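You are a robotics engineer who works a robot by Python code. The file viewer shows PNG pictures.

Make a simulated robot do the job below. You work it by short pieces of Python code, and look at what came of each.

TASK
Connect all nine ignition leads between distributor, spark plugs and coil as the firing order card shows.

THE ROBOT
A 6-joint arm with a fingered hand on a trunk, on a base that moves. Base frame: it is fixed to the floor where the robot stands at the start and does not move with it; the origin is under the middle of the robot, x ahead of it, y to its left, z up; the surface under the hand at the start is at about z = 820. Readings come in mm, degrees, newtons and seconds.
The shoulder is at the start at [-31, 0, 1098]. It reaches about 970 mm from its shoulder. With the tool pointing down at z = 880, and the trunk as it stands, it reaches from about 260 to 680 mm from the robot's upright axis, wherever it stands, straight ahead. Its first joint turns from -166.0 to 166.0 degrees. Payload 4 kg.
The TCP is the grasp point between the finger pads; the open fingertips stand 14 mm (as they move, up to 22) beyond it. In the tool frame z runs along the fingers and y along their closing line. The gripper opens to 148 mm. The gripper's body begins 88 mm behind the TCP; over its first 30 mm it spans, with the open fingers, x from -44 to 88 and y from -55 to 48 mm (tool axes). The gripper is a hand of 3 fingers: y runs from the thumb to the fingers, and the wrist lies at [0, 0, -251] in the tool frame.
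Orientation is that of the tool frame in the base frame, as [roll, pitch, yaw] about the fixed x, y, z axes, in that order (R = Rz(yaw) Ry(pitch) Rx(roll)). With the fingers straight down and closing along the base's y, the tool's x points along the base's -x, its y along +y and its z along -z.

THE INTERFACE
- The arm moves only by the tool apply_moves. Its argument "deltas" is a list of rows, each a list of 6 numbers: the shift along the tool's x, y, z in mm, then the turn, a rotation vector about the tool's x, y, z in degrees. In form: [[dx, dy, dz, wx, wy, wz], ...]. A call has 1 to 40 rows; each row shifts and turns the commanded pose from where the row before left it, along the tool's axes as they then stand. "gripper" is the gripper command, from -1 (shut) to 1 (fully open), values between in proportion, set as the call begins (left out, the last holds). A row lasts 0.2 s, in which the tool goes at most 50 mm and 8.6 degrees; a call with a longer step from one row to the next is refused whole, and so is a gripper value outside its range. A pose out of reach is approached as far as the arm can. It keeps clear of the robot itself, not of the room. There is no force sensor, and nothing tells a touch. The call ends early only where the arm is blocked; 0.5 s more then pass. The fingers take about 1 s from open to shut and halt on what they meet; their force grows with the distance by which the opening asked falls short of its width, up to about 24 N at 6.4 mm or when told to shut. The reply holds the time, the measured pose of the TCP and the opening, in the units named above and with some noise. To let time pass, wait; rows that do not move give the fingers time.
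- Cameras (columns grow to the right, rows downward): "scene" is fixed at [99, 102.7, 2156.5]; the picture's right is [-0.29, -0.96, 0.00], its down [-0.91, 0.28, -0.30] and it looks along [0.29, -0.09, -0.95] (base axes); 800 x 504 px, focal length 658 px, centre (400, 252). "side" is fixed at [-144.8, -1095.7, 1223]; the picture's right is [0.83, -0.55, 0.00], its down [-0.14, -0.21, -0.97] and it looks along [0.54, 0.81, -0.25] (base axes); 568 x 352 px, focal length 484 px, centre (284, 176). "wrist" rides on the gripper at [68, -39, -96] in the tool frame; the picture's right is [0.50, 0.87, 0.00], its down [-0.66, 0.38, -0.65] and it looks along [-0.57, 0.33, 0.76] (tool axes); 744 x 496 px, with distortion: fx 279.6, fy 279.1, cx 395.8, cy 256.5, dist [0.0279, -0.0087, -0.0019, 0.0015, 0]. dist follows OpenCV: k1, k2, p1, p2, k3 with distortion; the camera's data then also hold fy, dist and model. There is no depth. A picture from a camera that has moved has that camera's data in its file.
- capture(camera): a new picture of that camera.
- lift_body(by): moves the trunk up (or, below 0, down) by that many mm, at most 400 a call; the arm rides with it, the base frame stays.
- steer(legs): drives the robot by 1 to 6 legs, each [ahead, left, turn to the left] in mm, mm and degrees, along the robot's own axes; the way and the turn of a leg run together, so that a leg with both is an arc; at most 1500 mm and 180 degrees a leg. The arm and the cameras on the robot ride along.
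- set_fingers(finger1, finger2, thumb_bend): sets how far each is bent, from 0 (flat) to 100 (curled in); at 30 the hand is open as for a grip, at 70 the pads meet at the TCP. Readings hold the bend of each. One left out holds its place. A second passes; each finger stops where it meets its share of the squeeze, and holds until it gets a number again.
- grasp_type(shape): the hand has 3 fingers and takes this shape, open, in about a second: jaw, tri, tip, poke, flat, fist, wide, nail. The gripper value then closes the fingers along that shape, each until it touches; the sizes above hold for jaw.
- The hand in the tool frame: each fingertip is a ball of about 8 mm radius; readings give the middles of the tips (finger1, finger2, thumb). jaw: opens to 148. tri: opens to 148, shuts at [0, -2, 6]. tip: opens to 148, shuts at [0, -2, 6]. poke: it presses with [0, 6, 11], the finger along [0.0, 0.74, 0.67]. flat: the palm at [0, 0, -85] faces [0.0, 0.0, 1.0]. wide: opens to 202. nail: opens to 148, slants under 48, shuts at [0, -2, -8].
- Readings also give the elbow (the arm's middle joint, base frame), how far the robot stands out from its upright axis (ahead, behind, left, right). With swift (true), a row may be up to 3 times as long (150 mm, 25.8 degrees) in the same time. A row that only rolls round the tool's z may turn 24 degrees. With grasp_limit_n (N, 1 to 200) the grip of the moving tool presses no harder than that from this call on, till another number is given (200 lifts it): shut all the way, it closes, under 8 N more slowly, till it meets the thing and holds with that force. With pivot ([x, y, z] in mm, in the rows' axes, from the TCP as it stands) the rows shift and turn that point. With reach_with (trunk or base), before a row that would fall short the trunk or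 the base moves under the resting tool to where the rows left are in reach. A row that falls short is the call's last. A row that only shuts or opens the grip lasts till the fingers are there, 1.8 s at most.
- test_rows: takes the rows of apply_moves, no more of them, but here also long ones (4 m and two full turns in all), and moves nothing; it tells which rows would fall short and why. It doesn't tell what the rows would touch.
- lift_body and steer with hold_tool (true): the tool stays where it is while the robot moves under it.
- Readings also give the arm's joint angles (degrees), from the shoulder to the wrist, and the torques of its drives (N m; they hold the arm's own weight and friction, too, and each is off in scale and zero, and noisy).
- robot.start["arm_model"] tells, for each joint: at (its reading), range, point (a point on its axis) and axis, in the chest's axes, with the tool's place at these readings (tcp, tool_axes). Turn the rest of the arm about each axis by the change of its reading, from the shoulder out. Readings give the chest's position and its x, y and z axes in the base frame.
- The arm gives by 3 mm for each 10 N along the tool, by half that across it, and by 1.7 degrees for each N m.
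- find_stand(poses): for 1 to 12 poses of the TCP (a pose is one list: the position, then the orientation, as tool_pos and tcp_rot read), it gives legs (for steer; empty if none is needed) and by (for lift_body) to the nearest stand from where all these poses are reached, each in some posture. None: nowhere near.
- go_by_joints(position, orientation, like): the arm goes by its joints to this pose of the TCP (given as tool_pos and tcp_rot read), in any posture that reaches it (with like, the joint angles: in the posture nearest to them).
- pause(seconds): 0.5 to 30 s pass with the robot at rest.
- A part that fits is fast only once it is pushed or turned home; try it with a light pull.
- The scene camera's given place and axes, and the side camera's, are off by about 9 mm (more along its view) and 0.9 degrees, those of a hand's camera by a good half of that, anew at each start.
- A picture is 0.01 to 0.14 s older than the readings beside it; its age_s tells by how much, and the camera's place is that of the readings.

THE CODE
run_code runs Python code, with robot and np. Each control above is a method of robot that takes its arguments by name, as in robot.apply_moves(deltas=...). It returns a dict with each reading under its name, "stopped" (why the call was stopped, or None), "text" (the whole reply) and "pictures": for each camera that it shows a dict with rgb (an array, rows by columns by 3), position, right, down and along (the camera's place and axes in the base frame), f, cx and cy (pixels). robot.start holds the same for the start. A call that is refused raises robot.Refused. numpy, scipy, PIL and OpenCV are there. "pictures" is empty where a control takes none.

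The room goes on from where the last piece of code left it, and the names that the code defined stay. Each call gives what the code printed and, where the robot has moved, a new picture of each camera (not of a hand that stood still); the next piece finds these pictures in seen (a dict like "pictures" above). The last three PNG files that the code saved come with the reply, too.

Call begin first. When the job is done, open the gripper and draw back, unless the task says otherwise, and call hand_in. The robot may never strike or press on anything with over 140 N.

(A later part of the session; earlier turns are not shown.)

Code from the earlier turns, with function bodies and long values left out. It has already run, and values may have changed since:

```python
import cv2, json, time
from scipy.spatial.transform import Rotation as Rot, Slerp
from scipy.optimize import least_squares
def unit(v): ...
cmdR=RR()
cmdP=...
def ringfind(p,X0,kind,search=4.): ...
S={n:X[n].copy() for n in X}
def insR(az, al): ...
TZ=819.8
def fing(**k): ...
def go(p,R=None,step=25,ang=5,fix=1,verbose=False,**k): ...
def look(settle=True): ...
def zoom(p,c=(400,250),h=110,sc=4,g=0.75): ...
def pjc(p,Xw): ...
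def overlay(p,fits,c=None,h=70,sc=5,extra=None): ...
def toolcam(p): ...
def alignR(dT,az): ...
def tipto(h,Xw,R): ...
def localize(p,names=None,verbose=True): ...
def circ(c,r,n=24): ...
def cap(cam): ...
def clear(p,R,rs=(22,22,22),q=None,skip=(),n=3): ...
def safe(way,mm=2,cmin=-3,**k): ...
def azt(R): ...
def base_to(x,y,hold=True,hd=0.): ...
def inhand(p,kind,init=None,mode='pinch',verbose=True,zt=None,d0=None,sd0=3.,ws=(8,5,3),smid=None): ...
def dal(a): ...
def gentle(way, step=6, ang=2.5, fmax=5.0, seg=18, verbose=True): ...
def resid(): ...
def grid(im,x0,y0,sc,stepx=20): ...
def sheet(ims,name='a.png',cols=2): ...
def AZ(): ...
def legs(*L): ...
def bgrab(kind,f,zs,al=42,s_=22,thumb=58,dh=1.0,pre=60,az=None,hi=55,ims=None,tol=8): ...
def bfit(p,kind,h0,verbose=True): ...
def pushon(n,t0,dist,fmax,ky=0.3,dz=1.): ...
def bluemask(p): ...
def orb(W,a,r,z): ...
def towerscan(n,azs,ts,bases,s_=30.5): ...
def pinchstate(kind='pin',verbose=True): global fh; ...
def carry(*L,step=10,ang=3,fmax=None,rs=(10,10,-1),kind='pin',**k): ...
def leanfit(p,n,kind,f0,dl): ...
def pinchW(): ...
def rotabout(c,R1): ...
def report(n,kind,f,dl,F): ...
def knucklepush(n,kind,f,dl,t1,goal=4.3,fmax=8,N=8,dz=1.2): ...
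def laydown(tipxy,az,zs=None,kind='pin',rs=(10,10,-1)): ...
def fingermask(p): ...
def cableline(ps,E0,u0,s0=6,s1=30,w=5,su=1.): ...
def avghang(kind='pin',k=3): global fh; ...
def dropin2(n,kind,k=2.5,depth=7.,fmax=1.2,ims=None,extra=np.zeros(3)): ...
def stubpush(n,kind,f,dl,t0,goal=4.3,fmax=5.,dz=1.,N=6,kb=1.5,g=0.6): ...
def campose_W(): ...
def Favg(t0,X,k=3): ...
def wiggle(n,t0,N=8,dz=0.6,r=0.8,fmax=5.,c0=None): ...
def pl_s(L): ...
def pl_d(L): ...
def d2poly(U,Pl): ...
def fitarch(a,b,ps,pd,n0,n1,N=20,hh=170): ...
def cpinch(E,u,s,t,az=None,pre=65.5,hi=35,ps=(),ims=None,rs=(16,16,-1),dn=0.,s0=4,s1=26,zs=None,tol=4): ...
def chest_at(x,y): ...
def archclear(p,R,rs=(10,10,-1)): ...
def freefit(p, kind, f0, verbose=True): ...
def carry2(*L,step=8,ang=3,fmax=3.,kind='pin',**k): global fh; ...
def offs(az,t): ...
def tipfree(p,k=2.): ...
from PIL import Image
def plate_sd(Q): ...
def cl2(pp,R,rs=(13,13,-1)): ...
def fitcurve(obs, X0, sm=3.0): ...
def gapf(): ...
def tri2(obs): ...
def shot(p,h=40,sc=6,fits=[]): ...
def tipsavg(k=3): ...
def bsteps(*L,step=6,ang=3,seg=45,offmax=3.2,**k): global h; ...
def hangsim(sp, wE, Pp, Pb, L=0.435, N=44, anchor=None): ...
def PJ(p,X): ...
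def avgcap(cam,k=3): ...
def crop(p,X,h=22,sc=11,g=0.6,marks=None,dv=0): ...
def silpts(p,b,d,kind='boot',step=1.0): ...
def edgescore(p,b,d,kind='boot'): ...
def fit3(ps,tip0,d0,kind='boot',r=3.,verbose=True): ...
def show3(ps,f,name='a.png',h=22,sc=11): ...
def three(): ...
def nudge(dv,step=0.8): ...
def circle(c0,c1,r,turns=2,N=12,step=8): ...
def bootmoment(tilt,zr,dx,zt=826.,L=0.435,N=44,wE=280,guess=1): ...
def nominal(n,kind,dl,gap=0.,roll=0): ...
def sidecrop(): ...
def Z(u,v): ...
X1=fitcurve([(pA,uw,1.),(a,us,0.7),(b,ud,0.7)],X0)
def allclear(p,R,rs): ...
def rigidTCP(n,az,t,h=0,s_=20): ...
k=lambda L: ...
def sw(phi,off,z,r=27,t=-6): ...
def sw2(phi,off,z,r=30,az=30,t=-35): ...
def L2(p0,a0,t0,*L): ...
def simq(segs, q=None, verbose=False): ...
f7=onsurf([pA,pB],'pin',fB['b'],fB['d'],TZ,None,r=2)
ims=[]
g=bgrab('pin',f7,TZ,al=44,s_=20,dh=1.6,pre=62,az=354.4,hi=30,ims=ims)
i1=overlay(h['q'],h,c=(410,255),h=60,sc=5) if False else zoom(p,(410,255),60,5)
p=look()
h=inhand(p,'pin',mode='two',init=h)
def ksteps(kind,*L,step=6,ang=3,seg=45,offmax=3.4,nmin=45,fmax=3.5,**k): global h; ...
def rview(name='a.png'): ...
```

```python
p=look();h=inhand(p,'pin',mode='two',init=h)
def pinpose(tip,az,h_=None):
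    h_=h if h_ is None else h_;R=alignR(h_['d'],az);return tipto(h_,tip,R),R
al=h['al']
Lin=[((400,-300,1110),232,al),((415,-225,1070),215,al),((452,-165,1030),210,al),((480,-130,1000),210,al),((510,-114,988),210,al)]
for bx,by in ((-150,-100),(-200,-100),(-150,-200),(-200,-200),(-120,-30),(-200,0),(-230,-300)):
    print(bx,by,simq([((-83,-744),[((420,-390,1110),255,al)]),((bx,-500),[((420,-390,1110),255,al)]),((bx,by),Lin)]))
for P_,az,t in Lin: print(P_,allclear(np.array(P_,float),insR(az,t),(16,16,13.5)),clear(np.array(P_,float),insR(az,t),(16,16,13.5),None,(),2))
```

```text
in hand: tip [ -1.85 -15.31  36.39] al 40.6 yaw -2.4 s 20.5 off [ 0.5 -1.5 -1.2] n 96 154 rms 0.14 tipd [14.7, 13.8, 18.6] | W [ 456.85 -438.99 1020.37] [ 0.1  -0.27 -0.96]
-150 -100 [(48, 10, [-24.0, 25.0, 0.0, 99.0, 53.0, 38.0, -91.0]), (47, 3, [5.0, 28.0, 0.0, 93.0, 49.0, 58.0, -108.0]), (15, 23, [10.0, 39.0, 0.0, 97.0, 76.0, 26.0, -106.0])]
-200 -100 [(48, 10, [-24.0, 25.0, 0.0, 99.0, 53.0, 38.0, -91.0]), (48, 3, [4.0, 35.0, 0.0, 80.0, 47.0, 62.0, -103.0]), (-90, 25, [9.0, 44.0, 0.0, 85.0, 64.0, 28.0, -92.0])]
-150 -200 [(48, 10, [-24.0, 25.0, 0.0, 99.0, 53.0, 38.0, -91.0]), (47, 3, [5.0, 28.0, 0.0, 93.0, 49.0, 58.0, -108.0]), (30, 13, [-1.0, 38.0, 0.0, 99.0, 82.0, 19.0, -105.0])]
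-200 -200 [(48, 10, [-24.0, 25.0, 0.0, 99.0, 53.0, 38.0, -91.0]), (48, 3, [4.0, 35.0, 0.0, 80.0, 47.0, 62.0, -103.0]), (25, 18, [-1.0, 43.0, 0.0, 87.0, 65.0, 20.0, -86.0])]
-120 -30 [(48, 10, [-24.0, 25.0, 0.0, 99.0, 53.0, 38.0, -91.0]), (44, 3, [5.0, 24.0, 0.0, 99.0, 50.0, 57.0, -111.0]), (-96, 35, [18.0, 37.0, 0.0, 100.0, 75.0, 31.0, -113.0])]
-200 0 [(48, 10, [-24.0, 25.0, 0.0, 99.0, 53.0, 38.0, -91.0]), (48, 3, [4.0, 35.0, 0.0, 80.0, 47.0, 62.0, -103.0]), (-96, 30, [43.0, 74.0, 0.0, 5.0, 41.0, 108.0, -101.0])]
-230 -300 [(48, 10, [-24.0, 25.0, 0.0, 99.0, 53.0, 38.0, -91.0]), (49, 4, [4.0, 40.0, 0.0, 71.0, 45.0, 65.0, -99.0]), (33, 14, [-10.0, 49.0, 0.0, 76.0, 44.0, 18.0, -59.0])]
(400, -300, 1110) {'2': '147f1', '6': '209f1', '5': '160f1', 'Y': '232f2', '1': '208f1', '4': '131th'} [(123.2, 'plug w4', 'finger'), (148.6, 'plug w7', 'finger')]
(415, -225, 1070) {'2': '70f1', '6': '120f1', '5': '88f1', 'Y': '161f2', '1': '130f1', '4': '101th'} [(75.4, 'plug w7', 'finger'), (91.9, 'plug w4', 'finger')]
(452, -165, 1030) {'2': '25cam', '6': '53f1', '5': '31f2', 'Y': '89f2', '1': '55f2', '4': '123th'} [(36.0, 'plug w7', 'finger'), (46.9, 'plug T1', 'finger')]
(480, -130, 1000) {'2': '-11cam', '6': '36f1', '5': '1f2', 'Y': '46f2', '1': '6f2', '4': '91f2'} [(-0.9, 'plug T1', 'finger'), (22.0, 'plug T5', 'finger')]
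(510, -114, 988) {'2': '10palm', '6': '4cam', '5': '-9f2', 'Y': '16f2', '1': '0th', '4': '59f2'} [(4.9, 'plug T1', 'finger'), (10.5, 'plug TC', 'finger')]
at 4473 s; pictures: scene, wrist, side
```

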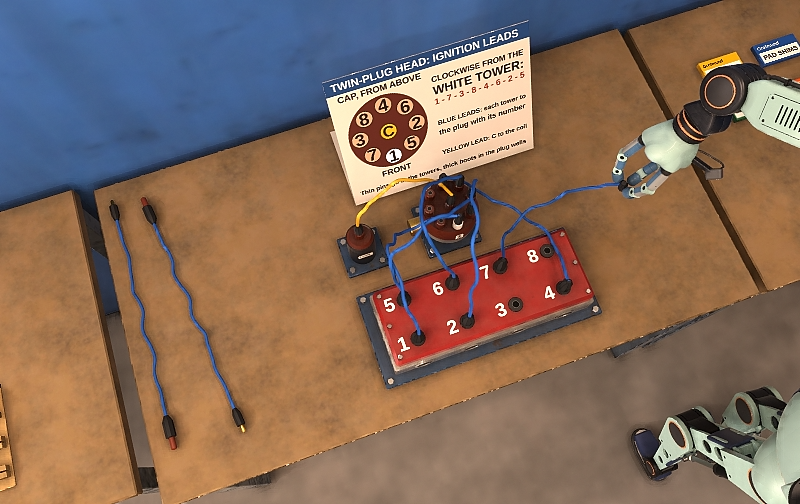

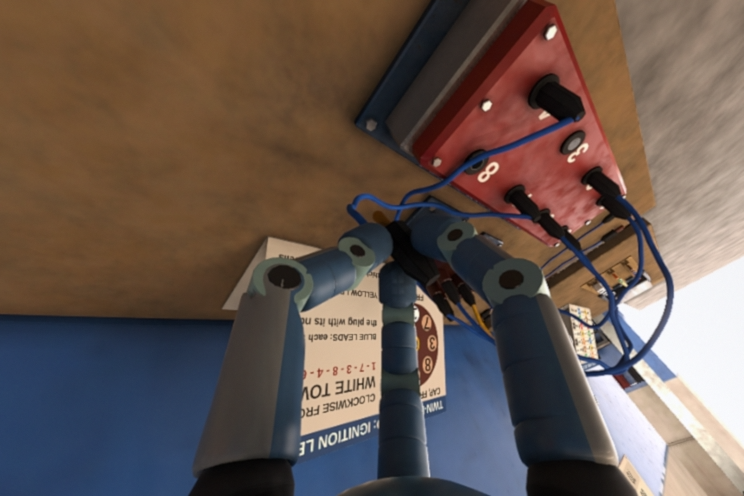

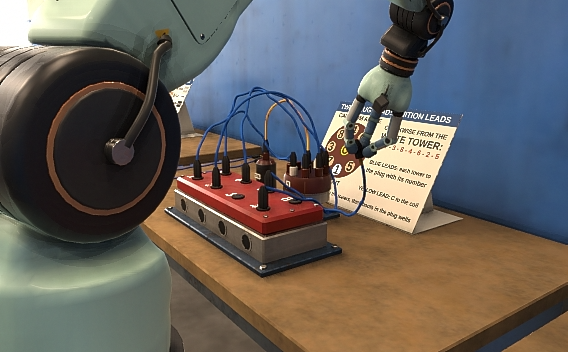

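```python
ok=ksteps('pin',((420,-390,1110),255,al),offmax=3.8)
assert ok
base_to(-150,-600);base_to(-150,-400)
ok=ksteps('pin',((405,-330,1120),238,al),offmax=3.8)
assert ok
base_to(-170,-205)
ok=ksteps('pin',((405,-270,1100),222,al),((415,-225,1070),215,al),offmax=3.8)
a,b=rview()
```

```text
{'q': [-24.0, 25.0, 0.0, 99.0, 53.0, 38.0, -91.0], 'margin': 48.0, 'err': 0.0, 'jump': 6.4, 'clear': [(155.1, 'head', 'finger'), (162.2, 'plug w4', 'finger'), (212.7, 'plug w7', 'finger')]}
[ 438. -416. 1086.] az 268 t 32 al 40 yaw -3 s 21.0 [ 0.9 -1.9 -1.5] n 95 gap 28.2 res 0.3
[ 420. -390. 1110.] az 255 t 41 al 42 yaw -2 s 20.6 [ 0.9 -1.8 -1.6] n 95 gap 28.2 res 0.7
base [-150.4, -603.3, -0.2] None []
base [-145.2, -396.3, 0.2] None []
{'q': [8.0, 20.0, 0.0, 105.0, 55.0, 48.0, -103.0], 'margin': 42.4, 'err': 0.0, 'jump': 6.5, 'clear': [(141.9, 'plug w4', 'finger'), (172.9, 'head', 'finger'), (174.3, 'plug w7', 'finger')]}
[ 414. -361. 1115.] az 247 t 41 al 45 yaw -2 s 21.0 [ 1.3 -2.3 -2.2] n 92 gap 28.2 res 0.4
[ 405. -329. 1119.] az 238 t 41 al 45 yaw -2 s 21.0 [ 1.3 -2.2 -2.1] n 91 gap 28.2 res 0.9
base [-170.7, -204.9, 0.1] None []
{'q': [14.0, 23.0, 0.0, 108.0, 67.0, 33.0, -103.0], 'margin': 38.6, 'err': 0.0, 'jump': 10.1, 'clear': [(75.6, 'plug w7', 'finger'), (92.1, 'plug w4', 'finger'), (116.8, 'plug T5', 'finger')]}
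[ 405. -297. 1110.] az 230 t 41 al 46 yaw -2 s 20.9 [ 1.3 -2.3 -2.3] n 89 gap 28.2 res 0.5
[ 405. -271. 1099.] az 222 t 41 al 45 yaw -3 s 21.0 [ 1.3 -2.4 -2.3] n 91 gap 28.2 res 0.8
[ 410. -247. 1085.] az 218 t 41 al 44 yaw -3 s 21.0 [ 1.  -2.  -1.9] n 88 gap 28.2 res 0.6
[ 415. -225. 1070.] az 215 t 41 al 46 yaw -2 s 21.0 [ 1.4 -2.3 -2.3] n 93 gap 28.2 res 0.8
at 4498 s; pictures: scene, wrist, side, a.png
```

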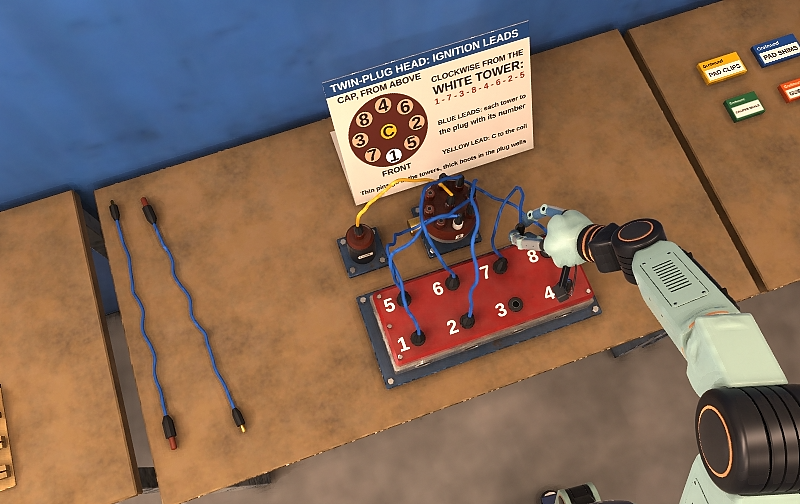

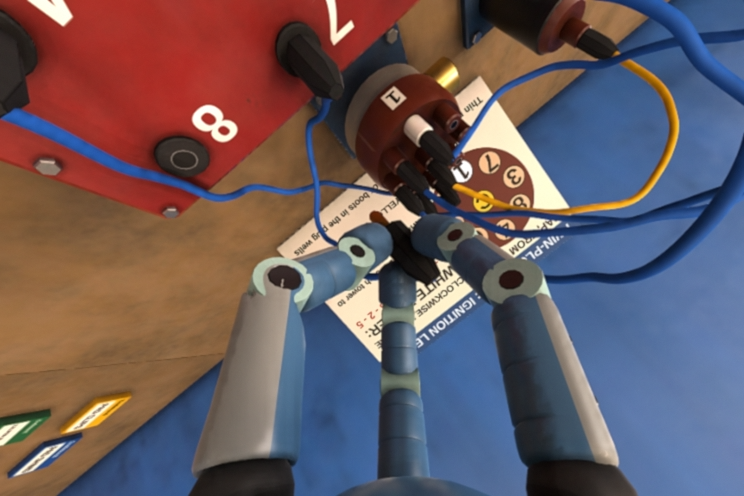

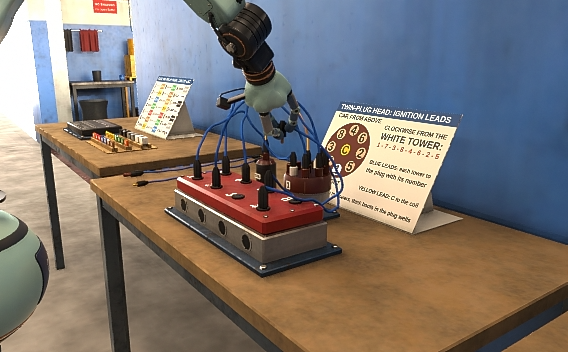

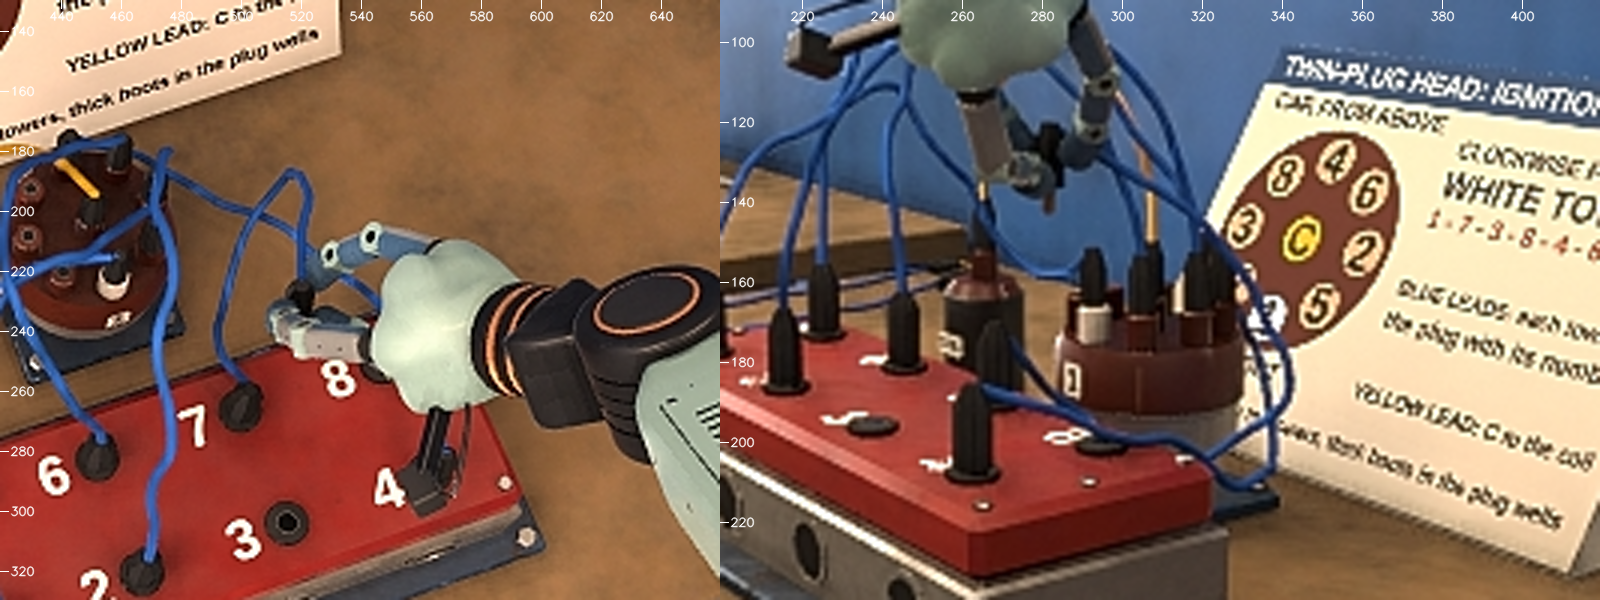

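```python
go(cmdP+0,None,fix=1);p=look();h=inhand(p,'pin',mode='two',init=h)
h0=inhand(p,'pin',mode='two',d0=dal(40.6),sd0=1.5,smid=20.5)
def hover(p,h,c=(405,248),hh=45,sc=7): return overlay(toolcam(p),h,c=c,h=hh,sc=sc)
sheet([hover(p,h),hover(p,h0)],'a.png',2)
```

```text
in hand: tip [ -2.25 -16.98  35.72] al 45.2 yaw -1.7 s 20.9 off [ 1.3 -2.2 -2.2] n 90 156 rms 0.26 tipd [15.6, 13.3, 19.0] | W [ 425.08 -220.42 1031.34] [-0.05 -0.07 -1.  ]
in hand: tip [ -2.16 -16.99  35.49] al 43.9 yaw -2.5 s 20.8 off [ 0.7 -1.6 -1.5] n 85 156 rms 0.31 tipd [14.9, 13.6, 18.2] | W [ 424.9  -220.44 1031.51] [-0.02 -0.07 -1.  ]
at 4500 s; pictures: scene, wrist, side, a.png
```

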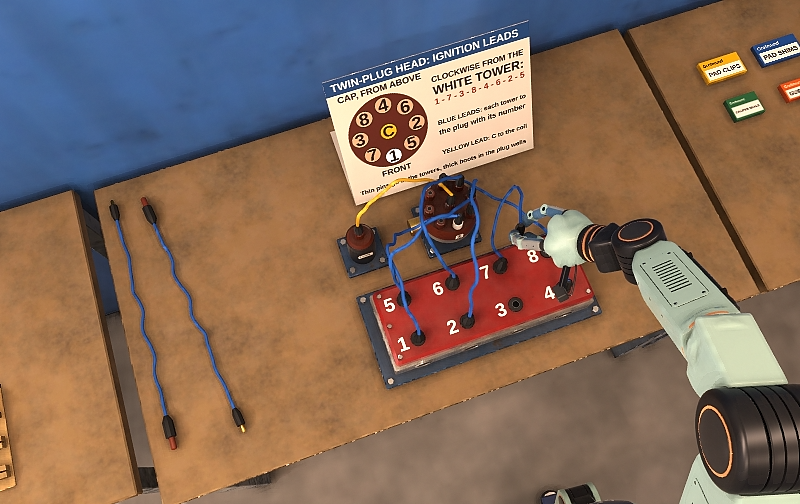

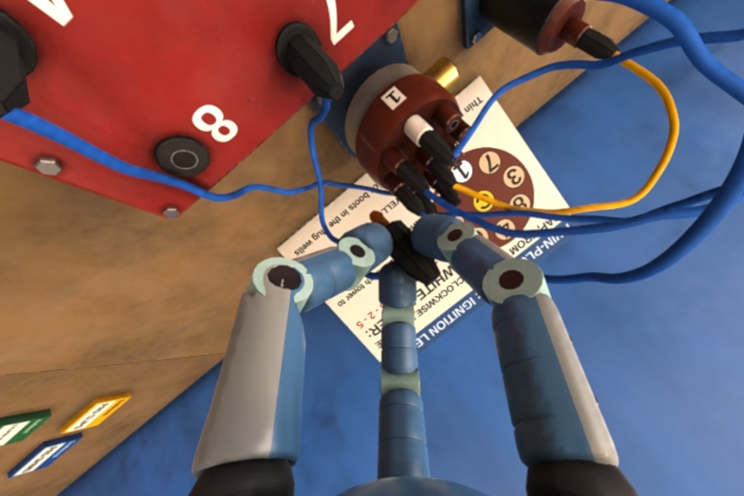

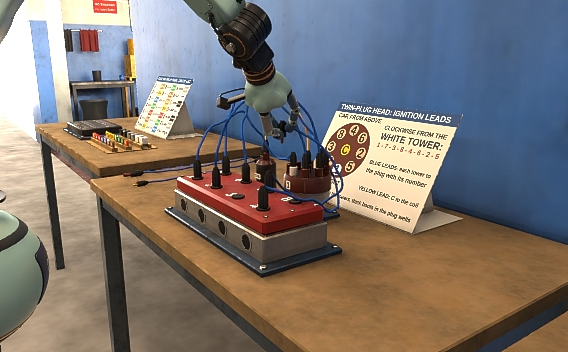

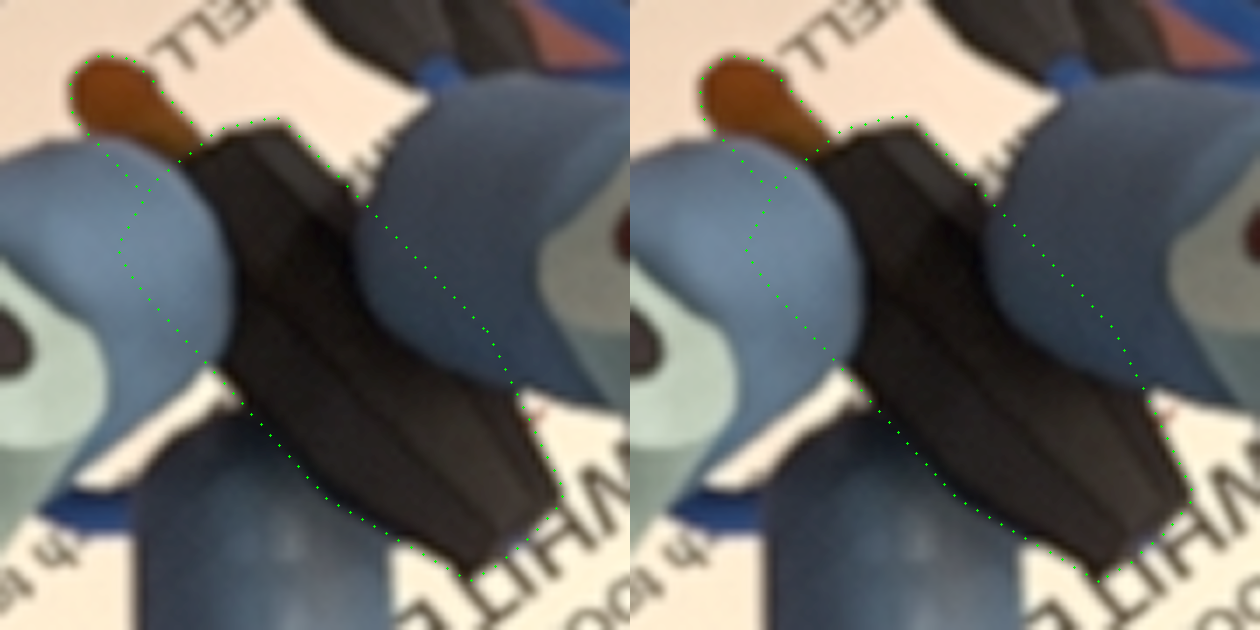

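```python
h['tip']=np.array([-1.7,-17.2,35.0]);h['d']=unit(dal(44.3)+[-0.035,0,0]);hk=dict(h)
def ev(tip,az):
    p_,R=pinpose(tip,az);print(tip,az,p_.round(0),allclear(p_,R,(16,16,13.5)),clear(p_,R,(16,16,13.5),None,(),2))
for tip,az in (((455,-185,1000),220),((468,-150,990),222),((478,-120,980),222),((482,-108,970),220),((490,-100,955),216),((498,-100,949),214),((504,-101,949),212),((504,-101,957),212),((519.4,-108.2,957),210),((519.4,-108.2,944),210),((519.4,-108.2,944),206),((519.4,-108.2,944),214)): ev(tip,az)
```

```text
(455, -185, 1000) 220 [ 445. -192. 1037.] {'2': '54f1', '6': '87f1', '5': '47f2', 'Y': '107f2', '1': '77f2', '4': '99th'} [(40.8, 'plug w7', 'finger'), (62.6, 'plug T5', 'finger')]
(468, -150, 990) 222 [ 459. -158. 1027.] {'2': '38f1', '6': '55f1', '5': '18f2', 'Y': '77f2', '1': '44f2', '4': '119f2'} [(33.9, 'plug w7', 'finger'), (35.2, 'plug T1', 'finger')]
(478, -120, 980) 222 [ 469. -128. 1017.] {'2': '13cam', '6': '29f1', '5': '1f2', 'Y': '61f2', '1': '26f2', '4': '104f2'} [(17.2, 'plug T1', 'finger'), (32.2, 'plug w7', 'finger')]
(482, -108, 970) 220 [ 472. -115. 1007.] {'2': '-2cam', '6': '22f1', '5': '-2f2', 'Y': '54f2', '1': '22f2', '4': '97f2'} [(13.8, 'plug T1', 'finger'), (34.6, 'plug w7', 'finger')]
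(490, -100, 955) 216 [ 480. -107.  992.] {'2': '-14cam', '6': '23f1', '5': '4f2', 'Y': '44f2', '1': '13f2', '4': '87f2'} [(4.6, 'plug T1', 'finger'), (32.6, 'plug T5', 'finger')]
(498, -100, 949) 214 [ 488. -106.  986.] {'2': '-7cam', '6': '25cam', '5': '3f2', 'Y': '36f2', '1': '4f2', '4': '79f2'} [(-1.6, 'plug T1', 'finger'), (24.7, 'towers', 'finger')]
(504, -101, 949) 212 [ 493. -107.  986.] {'2': '-2cam', '6': '19cam', '5': '-1f2', 'Y': '31f2', '1': '1f2', '4': '74f2'} [(-1.9, 'plug T1', 'finger'), (20.1, 'towers', 'finger')]
(504, -101, 957) 212 [ 493. -107.  994.] {'2': '-5cam', '6': '21cam', '5': '-4f2', 'Y': '33f2', '1': '7f2', '4': '76f2'} [(3.8, 'plug T1', 'finger'), (25.7, 'towers', 'finger')]
(519.4, -108.2, 957) 210 [ 509. -114.  994.] {'2': '10cam', '6': '9cam', '5': '-8f2', 'Y': '19f2', '1': '1th', '4': '62f2'} [(6.1, 'plug T1', 'finger'), (14.3, 'plug TC', 'finger')]
(519.4, -108.2, 944) 210 [ 509. -114.  981.] {'2': '14cam', '6': '5cam', '5': '-11f2', 'Y': '16f2', '1': '0f2', '4': '59f2'} [(4.6, 'plug T1', 'finger'), (7.4, 'towers', 'finger')]
(519.4, -108.2, 944) 206 [ 508. -113.  981.] {'2': '16cam', '6': '0cam', '5': '-9f2', 'Y': '18f2', '1': '-1f2', '4': '61f2'} [(2.5, 'plug T1', 'finger'), (7.4, 'towers', 'finger')]
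(519.4, -108.2, 944) 214 [ 509. -115.  981.] {'2': '16cam', '6': '11cam', '5': '-10f2', 'Y': '14f2', '1': '0f2', '4': '57f2'} [(4.3, 'plug T1', 'finger'), (7.4, 'towers', 'finger')]
at 4500 s; pictures: none, as the robot has not moved
```

```python
way=[pinpose(*x) for x in (((452,-190,1002),220),((468,-150,990),223),((480,-122,978),225))]
print(safe(way,rs=(16,16,13.5)))
ok=gentle(way,step=5,seg=14,fmax=2.5);print(ok)
go(cmdP+0,None,fix=1);p=look();h2=inhand(p,'pin',mode='two',init=h);dl=localize(p)
Image.fromarray(zoom(p,(410,215),100,5)).save('b.png')
a,b=rview()
```

```text
{'q': [6.0, 37.0, 0.0, 97.0, 74.0, 36.0, -110.0], 'margin': 40.9, 'err': 0.0, 'jump': 4.6, 'clear': [(13.7, 'plug T1', 'finger'), (30.3, 'plug w7', 'finger'), (36.0, 'plug T5', 'finger')]}
felt [0.4, 0.7, 0.3, 0.3, 0.1, 0.3, 0.2, 0.5, 0.2, 0.4, 0.3]
True
in hand: tip [ -1.72 -20.22  32.15] al 52.1 yaw -3.4 s 20.3 off [ 0.5 -1.2 -1.4] n 86 167 rms 0.22 tipd [14.5, 13.5, 16.8] | W [ 476.66 -124.    977.95] [-0.08 -0.11 -0.99]
rings [] -> true minus believed [0. 0. 0.]
at 4512 s; pictures: scene, wrist, side, b.png, a.png
```

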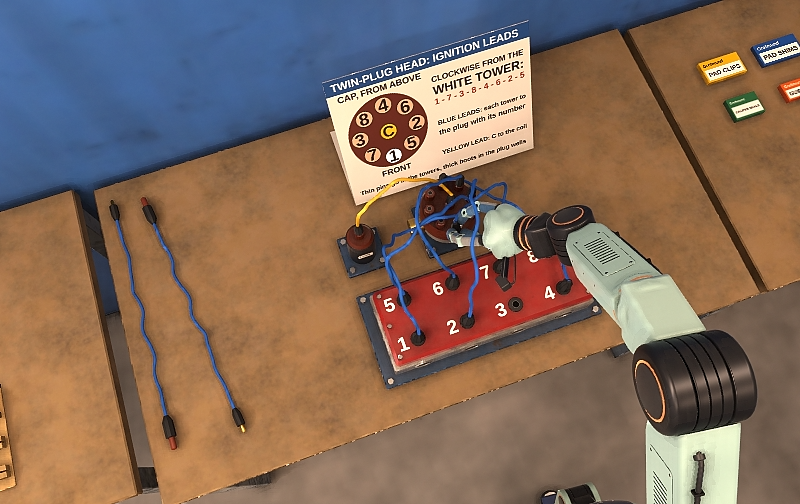

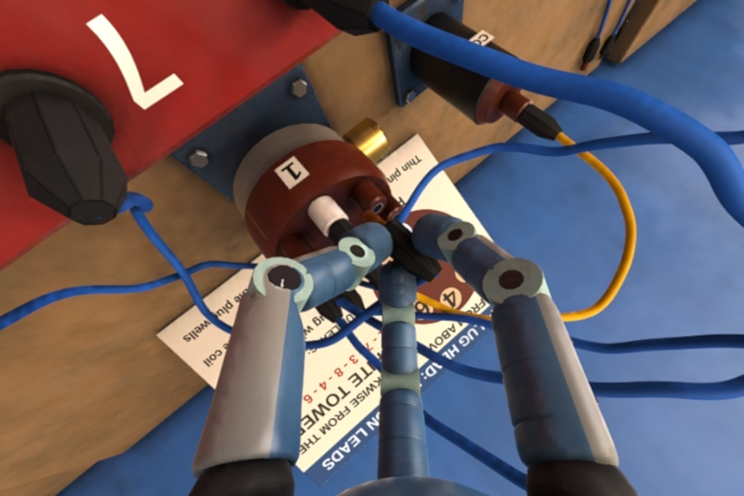

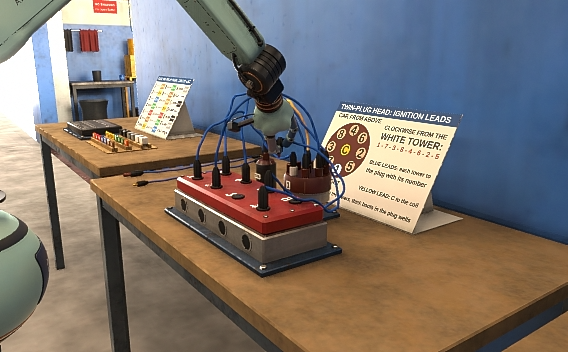

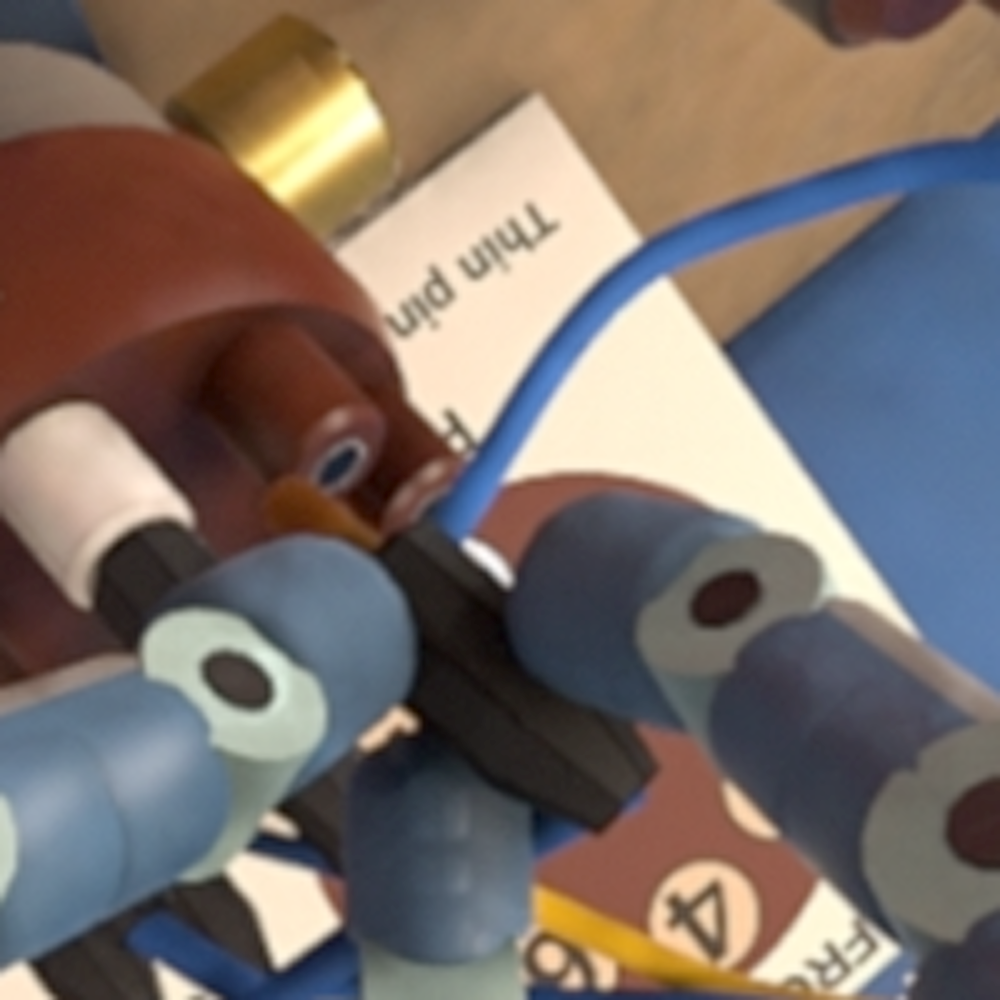

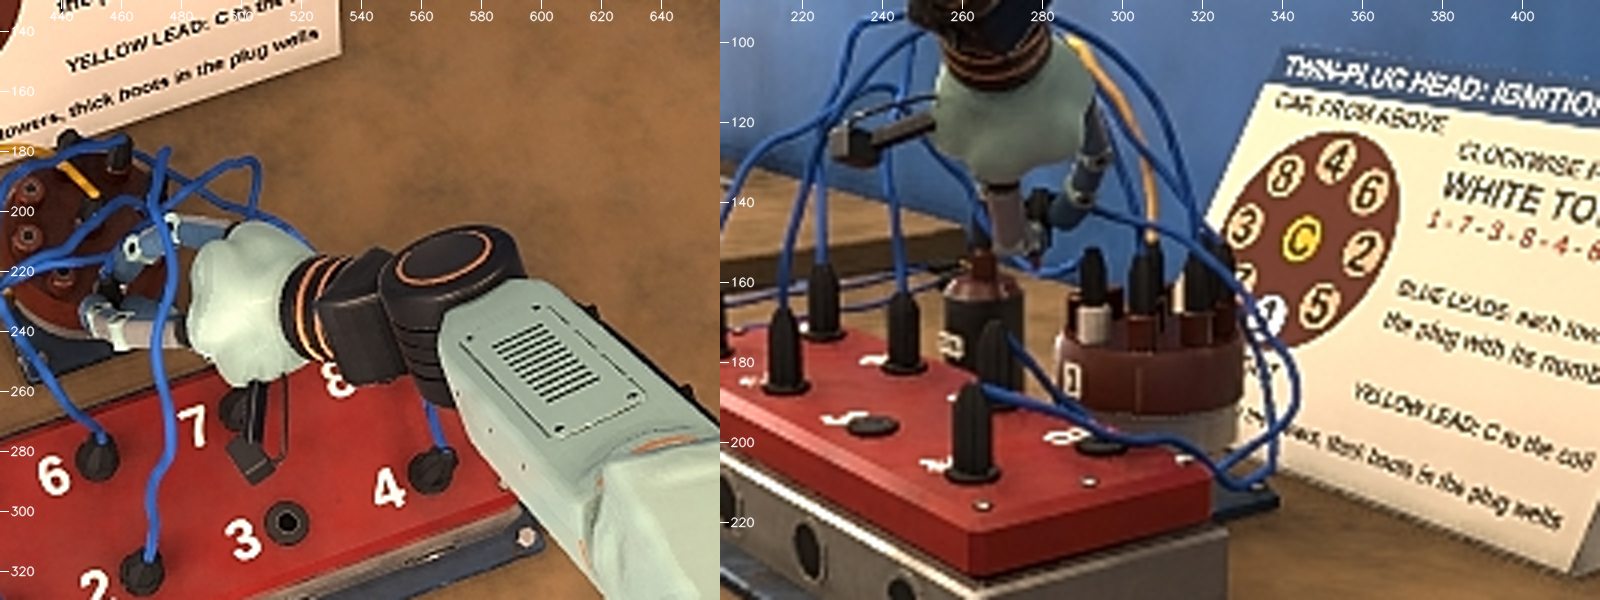

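```python
fing(finger1=70,finger2=70,thumb_bend=69.6);print(gapf())
p=look();h2=inhand(p,'pin',mode='two',init=h2)
i1=hover(p,h2)
i2=crop(p,S['T7'],h=28,sc=11,marks=np.vstack([circ(S['T7'],4.3),circ(S['T3'],4.3),circ(S['T1'],9),circ(S['T7'],9)]))
sheet([i1,i2],'a.png',2)
print(ringfind(p,S['T7'],'t',3.))
```

```text
bend [65.0, 66.0, 69.0] tips [[14.8, 6.3, 9.9], [-12.9, 5.5, 7.8], [0.6, -9.6, 4.4]]
27.79100573926752
in hand: tip [  0.05 -19.82  32.42] al 50.4 yaw -0.7 s 20.5 off [ 0.6 -1.9 -2.2] n 78 167 rms 0.24 tipd [15.1, 13.9, 16.2] | W [ 475.74 -122.41  978.11] [-0.09 -0.05 -0.99]
(array([ 519.17, -106.94,  954.7 ]), np.float64(0.6425416471458407), np.float64(164.37236184645457))
at 4514 s; pictures: scene, wrist, side, a.png
```

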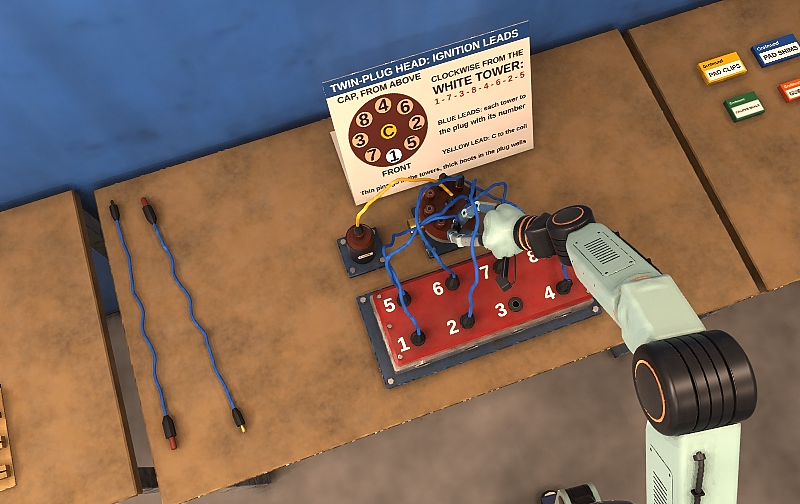

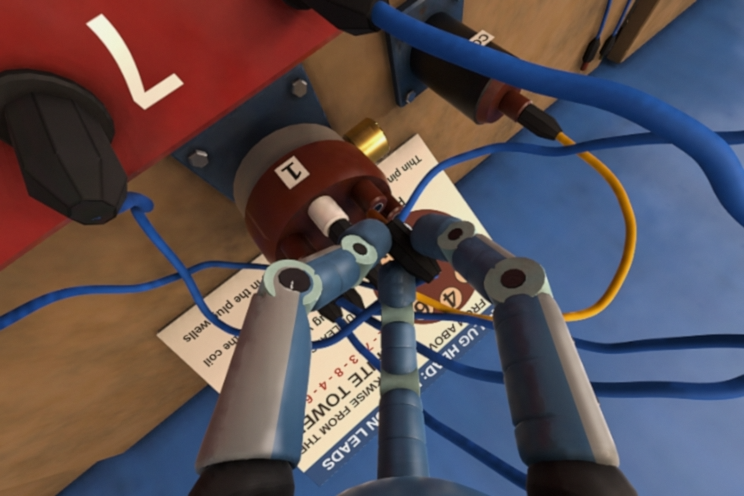

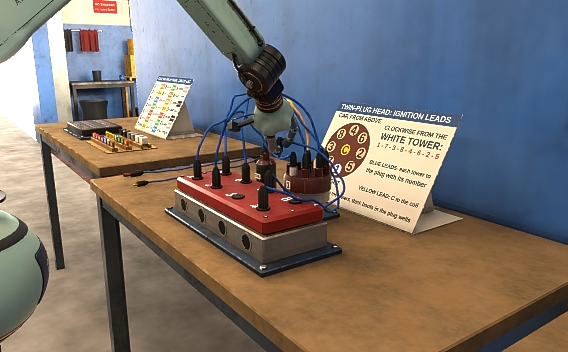

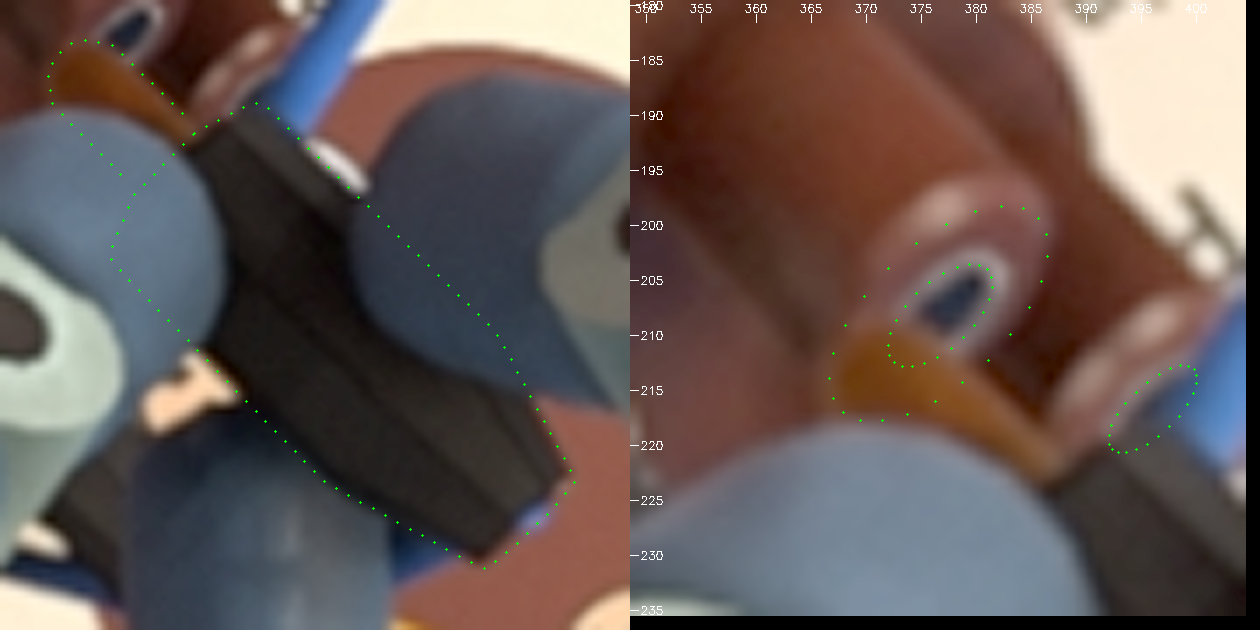

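```python
h=h2;h['tip']=h['tip']+[0.45,-0.15,-0.6]
for tip,az in (((490,-108,966),222),((498,-101,955),218),((504,-101,952),216),((519.4,-108.2,957),212),((519.4,-108.2,944),212),((519.4,-108.2,944),216)): ev(tip,az)
way=[pinpose(*x) for x in (((490,-108,968),224),((498,-100,956),220),((503,-100,953),218))]
print(safe(way,rs=(16,16,10)))
ok=gentle(way,step=3,seg=7,fmax=2.5);print(ok)
go(cmdP+0,None,fix=1);p=look();h2=inhand(p,'pin',mode='two',init=h)
i1=zoom(p,(405,225),60,6)
i2=crop(p,S['T7'],h=30,sc=12,marks=np.vstack([circ(S['T7'],4.3),circ(S['T3'],4.3),circ(S['T7'],9)]))
sheet([i1,i2],'a.png',2)
print(ringfind(p,S['T7'],'t',3.))
```

```text
(490, -108, 966) 222 [ 482. -117. 1002.] {'2': '9cam', '6': '29f1', '5': '-6f2', 'Y': '45f2', '1': '14f2', '4': '88f2'} [(6.2, 'plug T1', 'finger'), (30.6, 'plug T5', 'finger')]
(498, -101, 955) 218 [ 489. -109.  991.] {'2': '0cam', '6': '30f1', '5': '-2f2', 'Y': '36f2', '1': '6f2', '4': '79f2'} [(1.5, 'plug T1', 'finger'), (24.8, 'towers', 'finger')]
(504, -101, 952) 216 [ 495. -109.  988.] {'2': '2cam', '6': '24cam', '5': '-3f2', 'Y': '31f2', '1': '2f2', '4': '74f2'} [(-0.4, 'plug T1', 'finger'), (18.6, 'towers', 'finger')]
(519.4, -108.2, 957) 212 [ 510. -115.  993.] {'2': '13cam', '6': '11cam', '5': '-7f2', 'Y': '18f2', '1': '-2th', '4': '61f2'} [(3.5, 'plug T1', 'finger'), (13.7, 'plug TC', 'finger')]
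(519.4, -108.2, 944) 212 [ 510. -115.  980.] {'2': '17cam', '6': '8cam', '5': '-11f2', 'Y': '15f2', '1': '1f2', '4': '59f2'} [(3.5, 'plug T1', 'finger'), (4.7, 'towers', 'finger')]
(519.4, -108.2, 944) 216 [ 510. -116.  980.] {'2': '17f2', '6': '15cam', '5': '-8f2', 'Y': '13f2', '1': '2f2', '4': '57f2'} [(1.5, 'plug T1', 'finger'), (4.7, 'towers', 'finger')]
{'q': [2.0, 41.0, 0.0, 100.0, 101.0, 31.0, -131.0], 'margin': 41.1, 'err': 0.0, 'jump': 15.9, 'clear': [(1.1, 'plug T1', 'finger'), (20.5, 'towers', 'finger'), (24.4, 'plug T5', 'finger')]}
felt [0.3, 0.7, 0.7, 0.3, 0.6, 0.8, 1.0]
True
in hand: tip [ -0.44 -19.96  33.13] al 50.3 yaw -1.3 s 20.9 off [ 0.6 -1.6 -1.9] n 79 160 rms 0.19 tipd [14.7, 14.0, 16.5] | W [ 504.74 -100.94  952.83] [ 0.01 -0.01 -1.  ]
(array([ 522.82, -111.59,  954.7 ]), np.float64(0.2287068250951345), np.float64(79.24031662170067))
at 4522 s; pictures: scene, wrist, side, a.png
```

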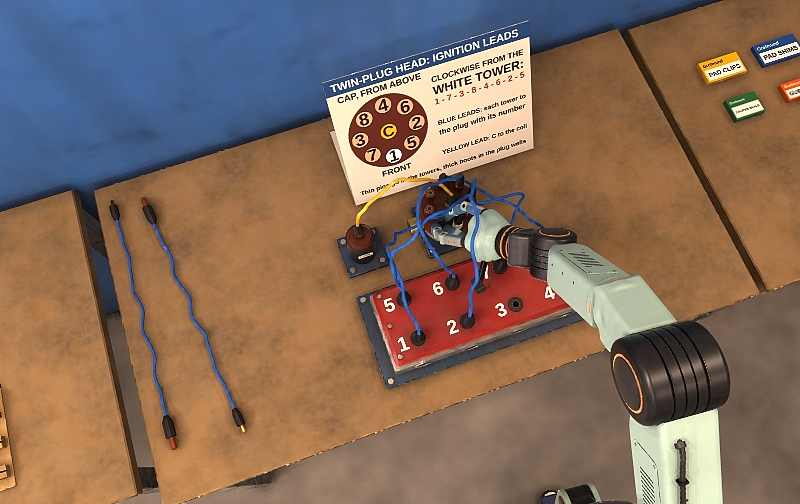

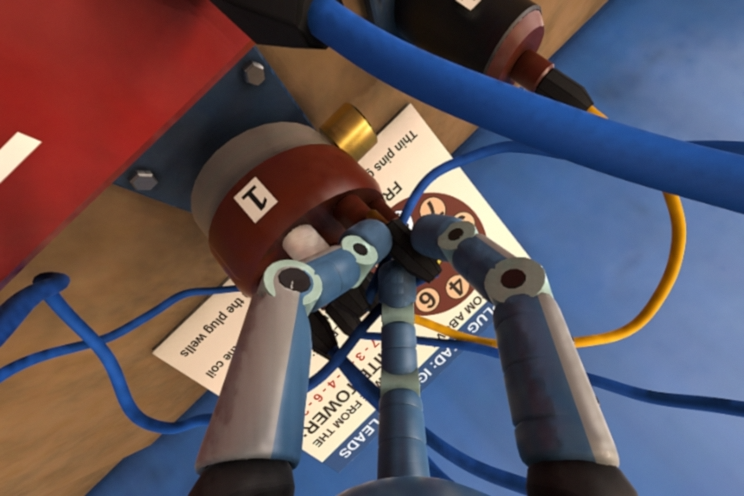

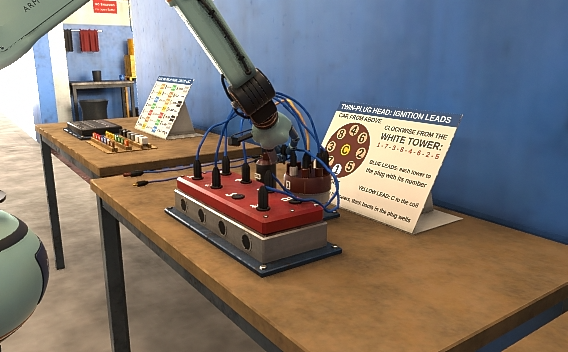

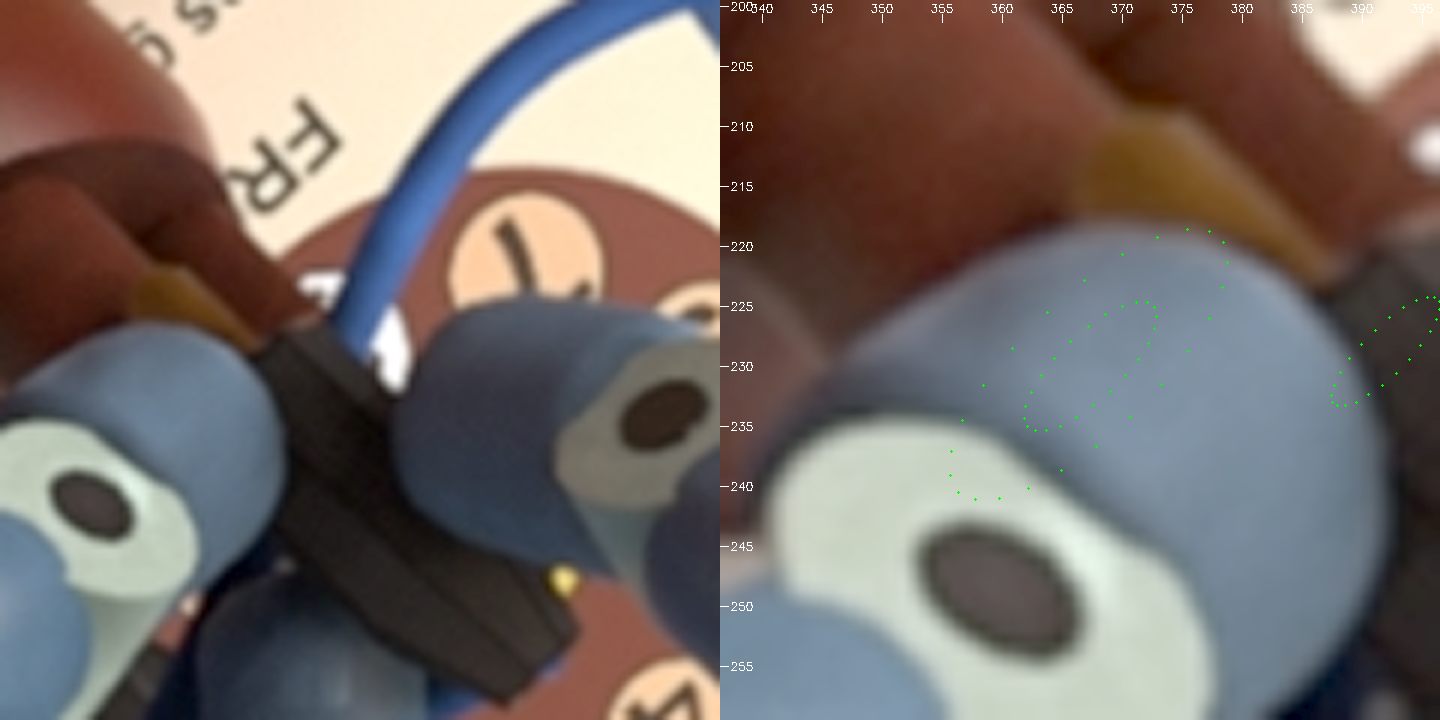

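```python
def Zp(x,y): return (345+x/6,165+y/6)
u1=[(545,153),(500,147),(470,155),Zp(600,5),Zp(520,40),Zp(450,130),Zp(400,220),Zp(360,320),Zp(255,565)]
Xa=X1.copy()
for it in range(1):
    def res(x):
        X=x.reshape(-1,3);l=np.linalg.norm(np.diff(X,axis=0),axis=1)
        return np.concatenate([d2poly(np.array(u1,float),pjc(p,X)),(l-33.3)/1,((X-X1)[:,:2]/5).ravel(),((X-X1)[:,2]/15),(np.diff(X-X1,2,axis=0)/3).ravel(),(X[[0,-1]]-X1[[0,-1]]).ravel()/0.5])
    Xa=least_squares(res,X1.ravel(),loss='soft_l1').x.reshape(-1,3)
print(Xa[7:].round(0))
im=zoom(p,(405,225),60,6)
for u in pjc(p,np.vstack([Xa[-3]+(Xa[-2]-Xa[-3])*t for t in np.arange(0,1,.2)]+[Xa[-2]+(Xa[-1]-Xa[-2])*t for t in np.arange(0,1.1,.2)])): cv2.circle(im,(int((u[0]-345+.5)*6),int((u[1]-165+.5)*6)),2,(0,255,0),-1)
Image.fromarray(im).save('a.png')
```

```text
[[ 485.    1. 1031.]
 [ 501.  -13. 1004.]
 [ 511.  -25.  975.]
 [ 518.  -51.  955.]
 [ 525.  -83.  961.]
 [ 518. -111.  976.]
 [ 508. -140.  990.]]
at 4522 s; pictures: a.png
```

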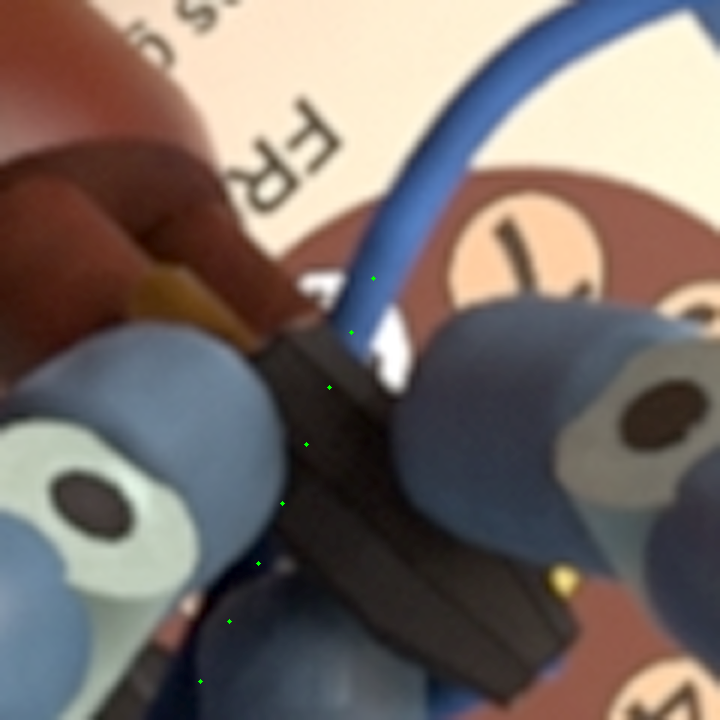

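```python
way=[pinpose(*x) for x in (((504,-101,956.8),217),((512,-104,956.8),214),((519.3,-107.2,957),212))]
print(safe(way,rs=(16,16,10)))
ok=gentle(way,step=2,seg=4,fmax=2.5);print(ok)
go(*way[-1],fix=1);p=look();h2=inhand(p,'pin',mode='two',init=h)
i1=zoom(p,(405,225),60,6)
i2=crop(p,S['T7'],h=20,sc=18,marks=np.vstack([circ(S['T7'],4.3),circ(S['T3'],4.3),circ(S['T7'],9)]))
sheet([i1,i2],'a.png',2)
print(ringfind(p,S['T7'],'t',3.),ringfind(p,S['T3'],'t',3.))
```

```text
{'q': [1.0, 41.0, 0.0, 99.0, 107.0, 27.0, -131.0], 'margin': 40.7, 'err': 0.0, 'jump': 3.5, 'clear': [(3.3, 'plug T1', 'finger'), (13.9, 'plug TC', 'finger'), (18.8, 'towers', 'finger')]}
felt [0.9, 1.2, 1.7, 1.3, 1.9, 1.8]
True
in hand: tip [  0.27 -19.75  31.55] al 51.8 yaw -0.7 s 19.6 off [ 0.3 -1.4 -1.8] n 82 161 rms 0.25 tipd [14.3, 14.2, 15.9] | W [ 519.18 -106.74  957.24] [-0.02 -0.01 -1.  ]
(array([ 519.32, -108.54,  954.7 ]), np.float64(0.7312628851492269), np.float64(119.56204137781559)) (array([552.82, -97.46, 954.7 ]), np.float64(0.6547298714520763), np.float64(32.81508870121838))
at 4528 s; pictures: scene, wrist, side, a.png
```

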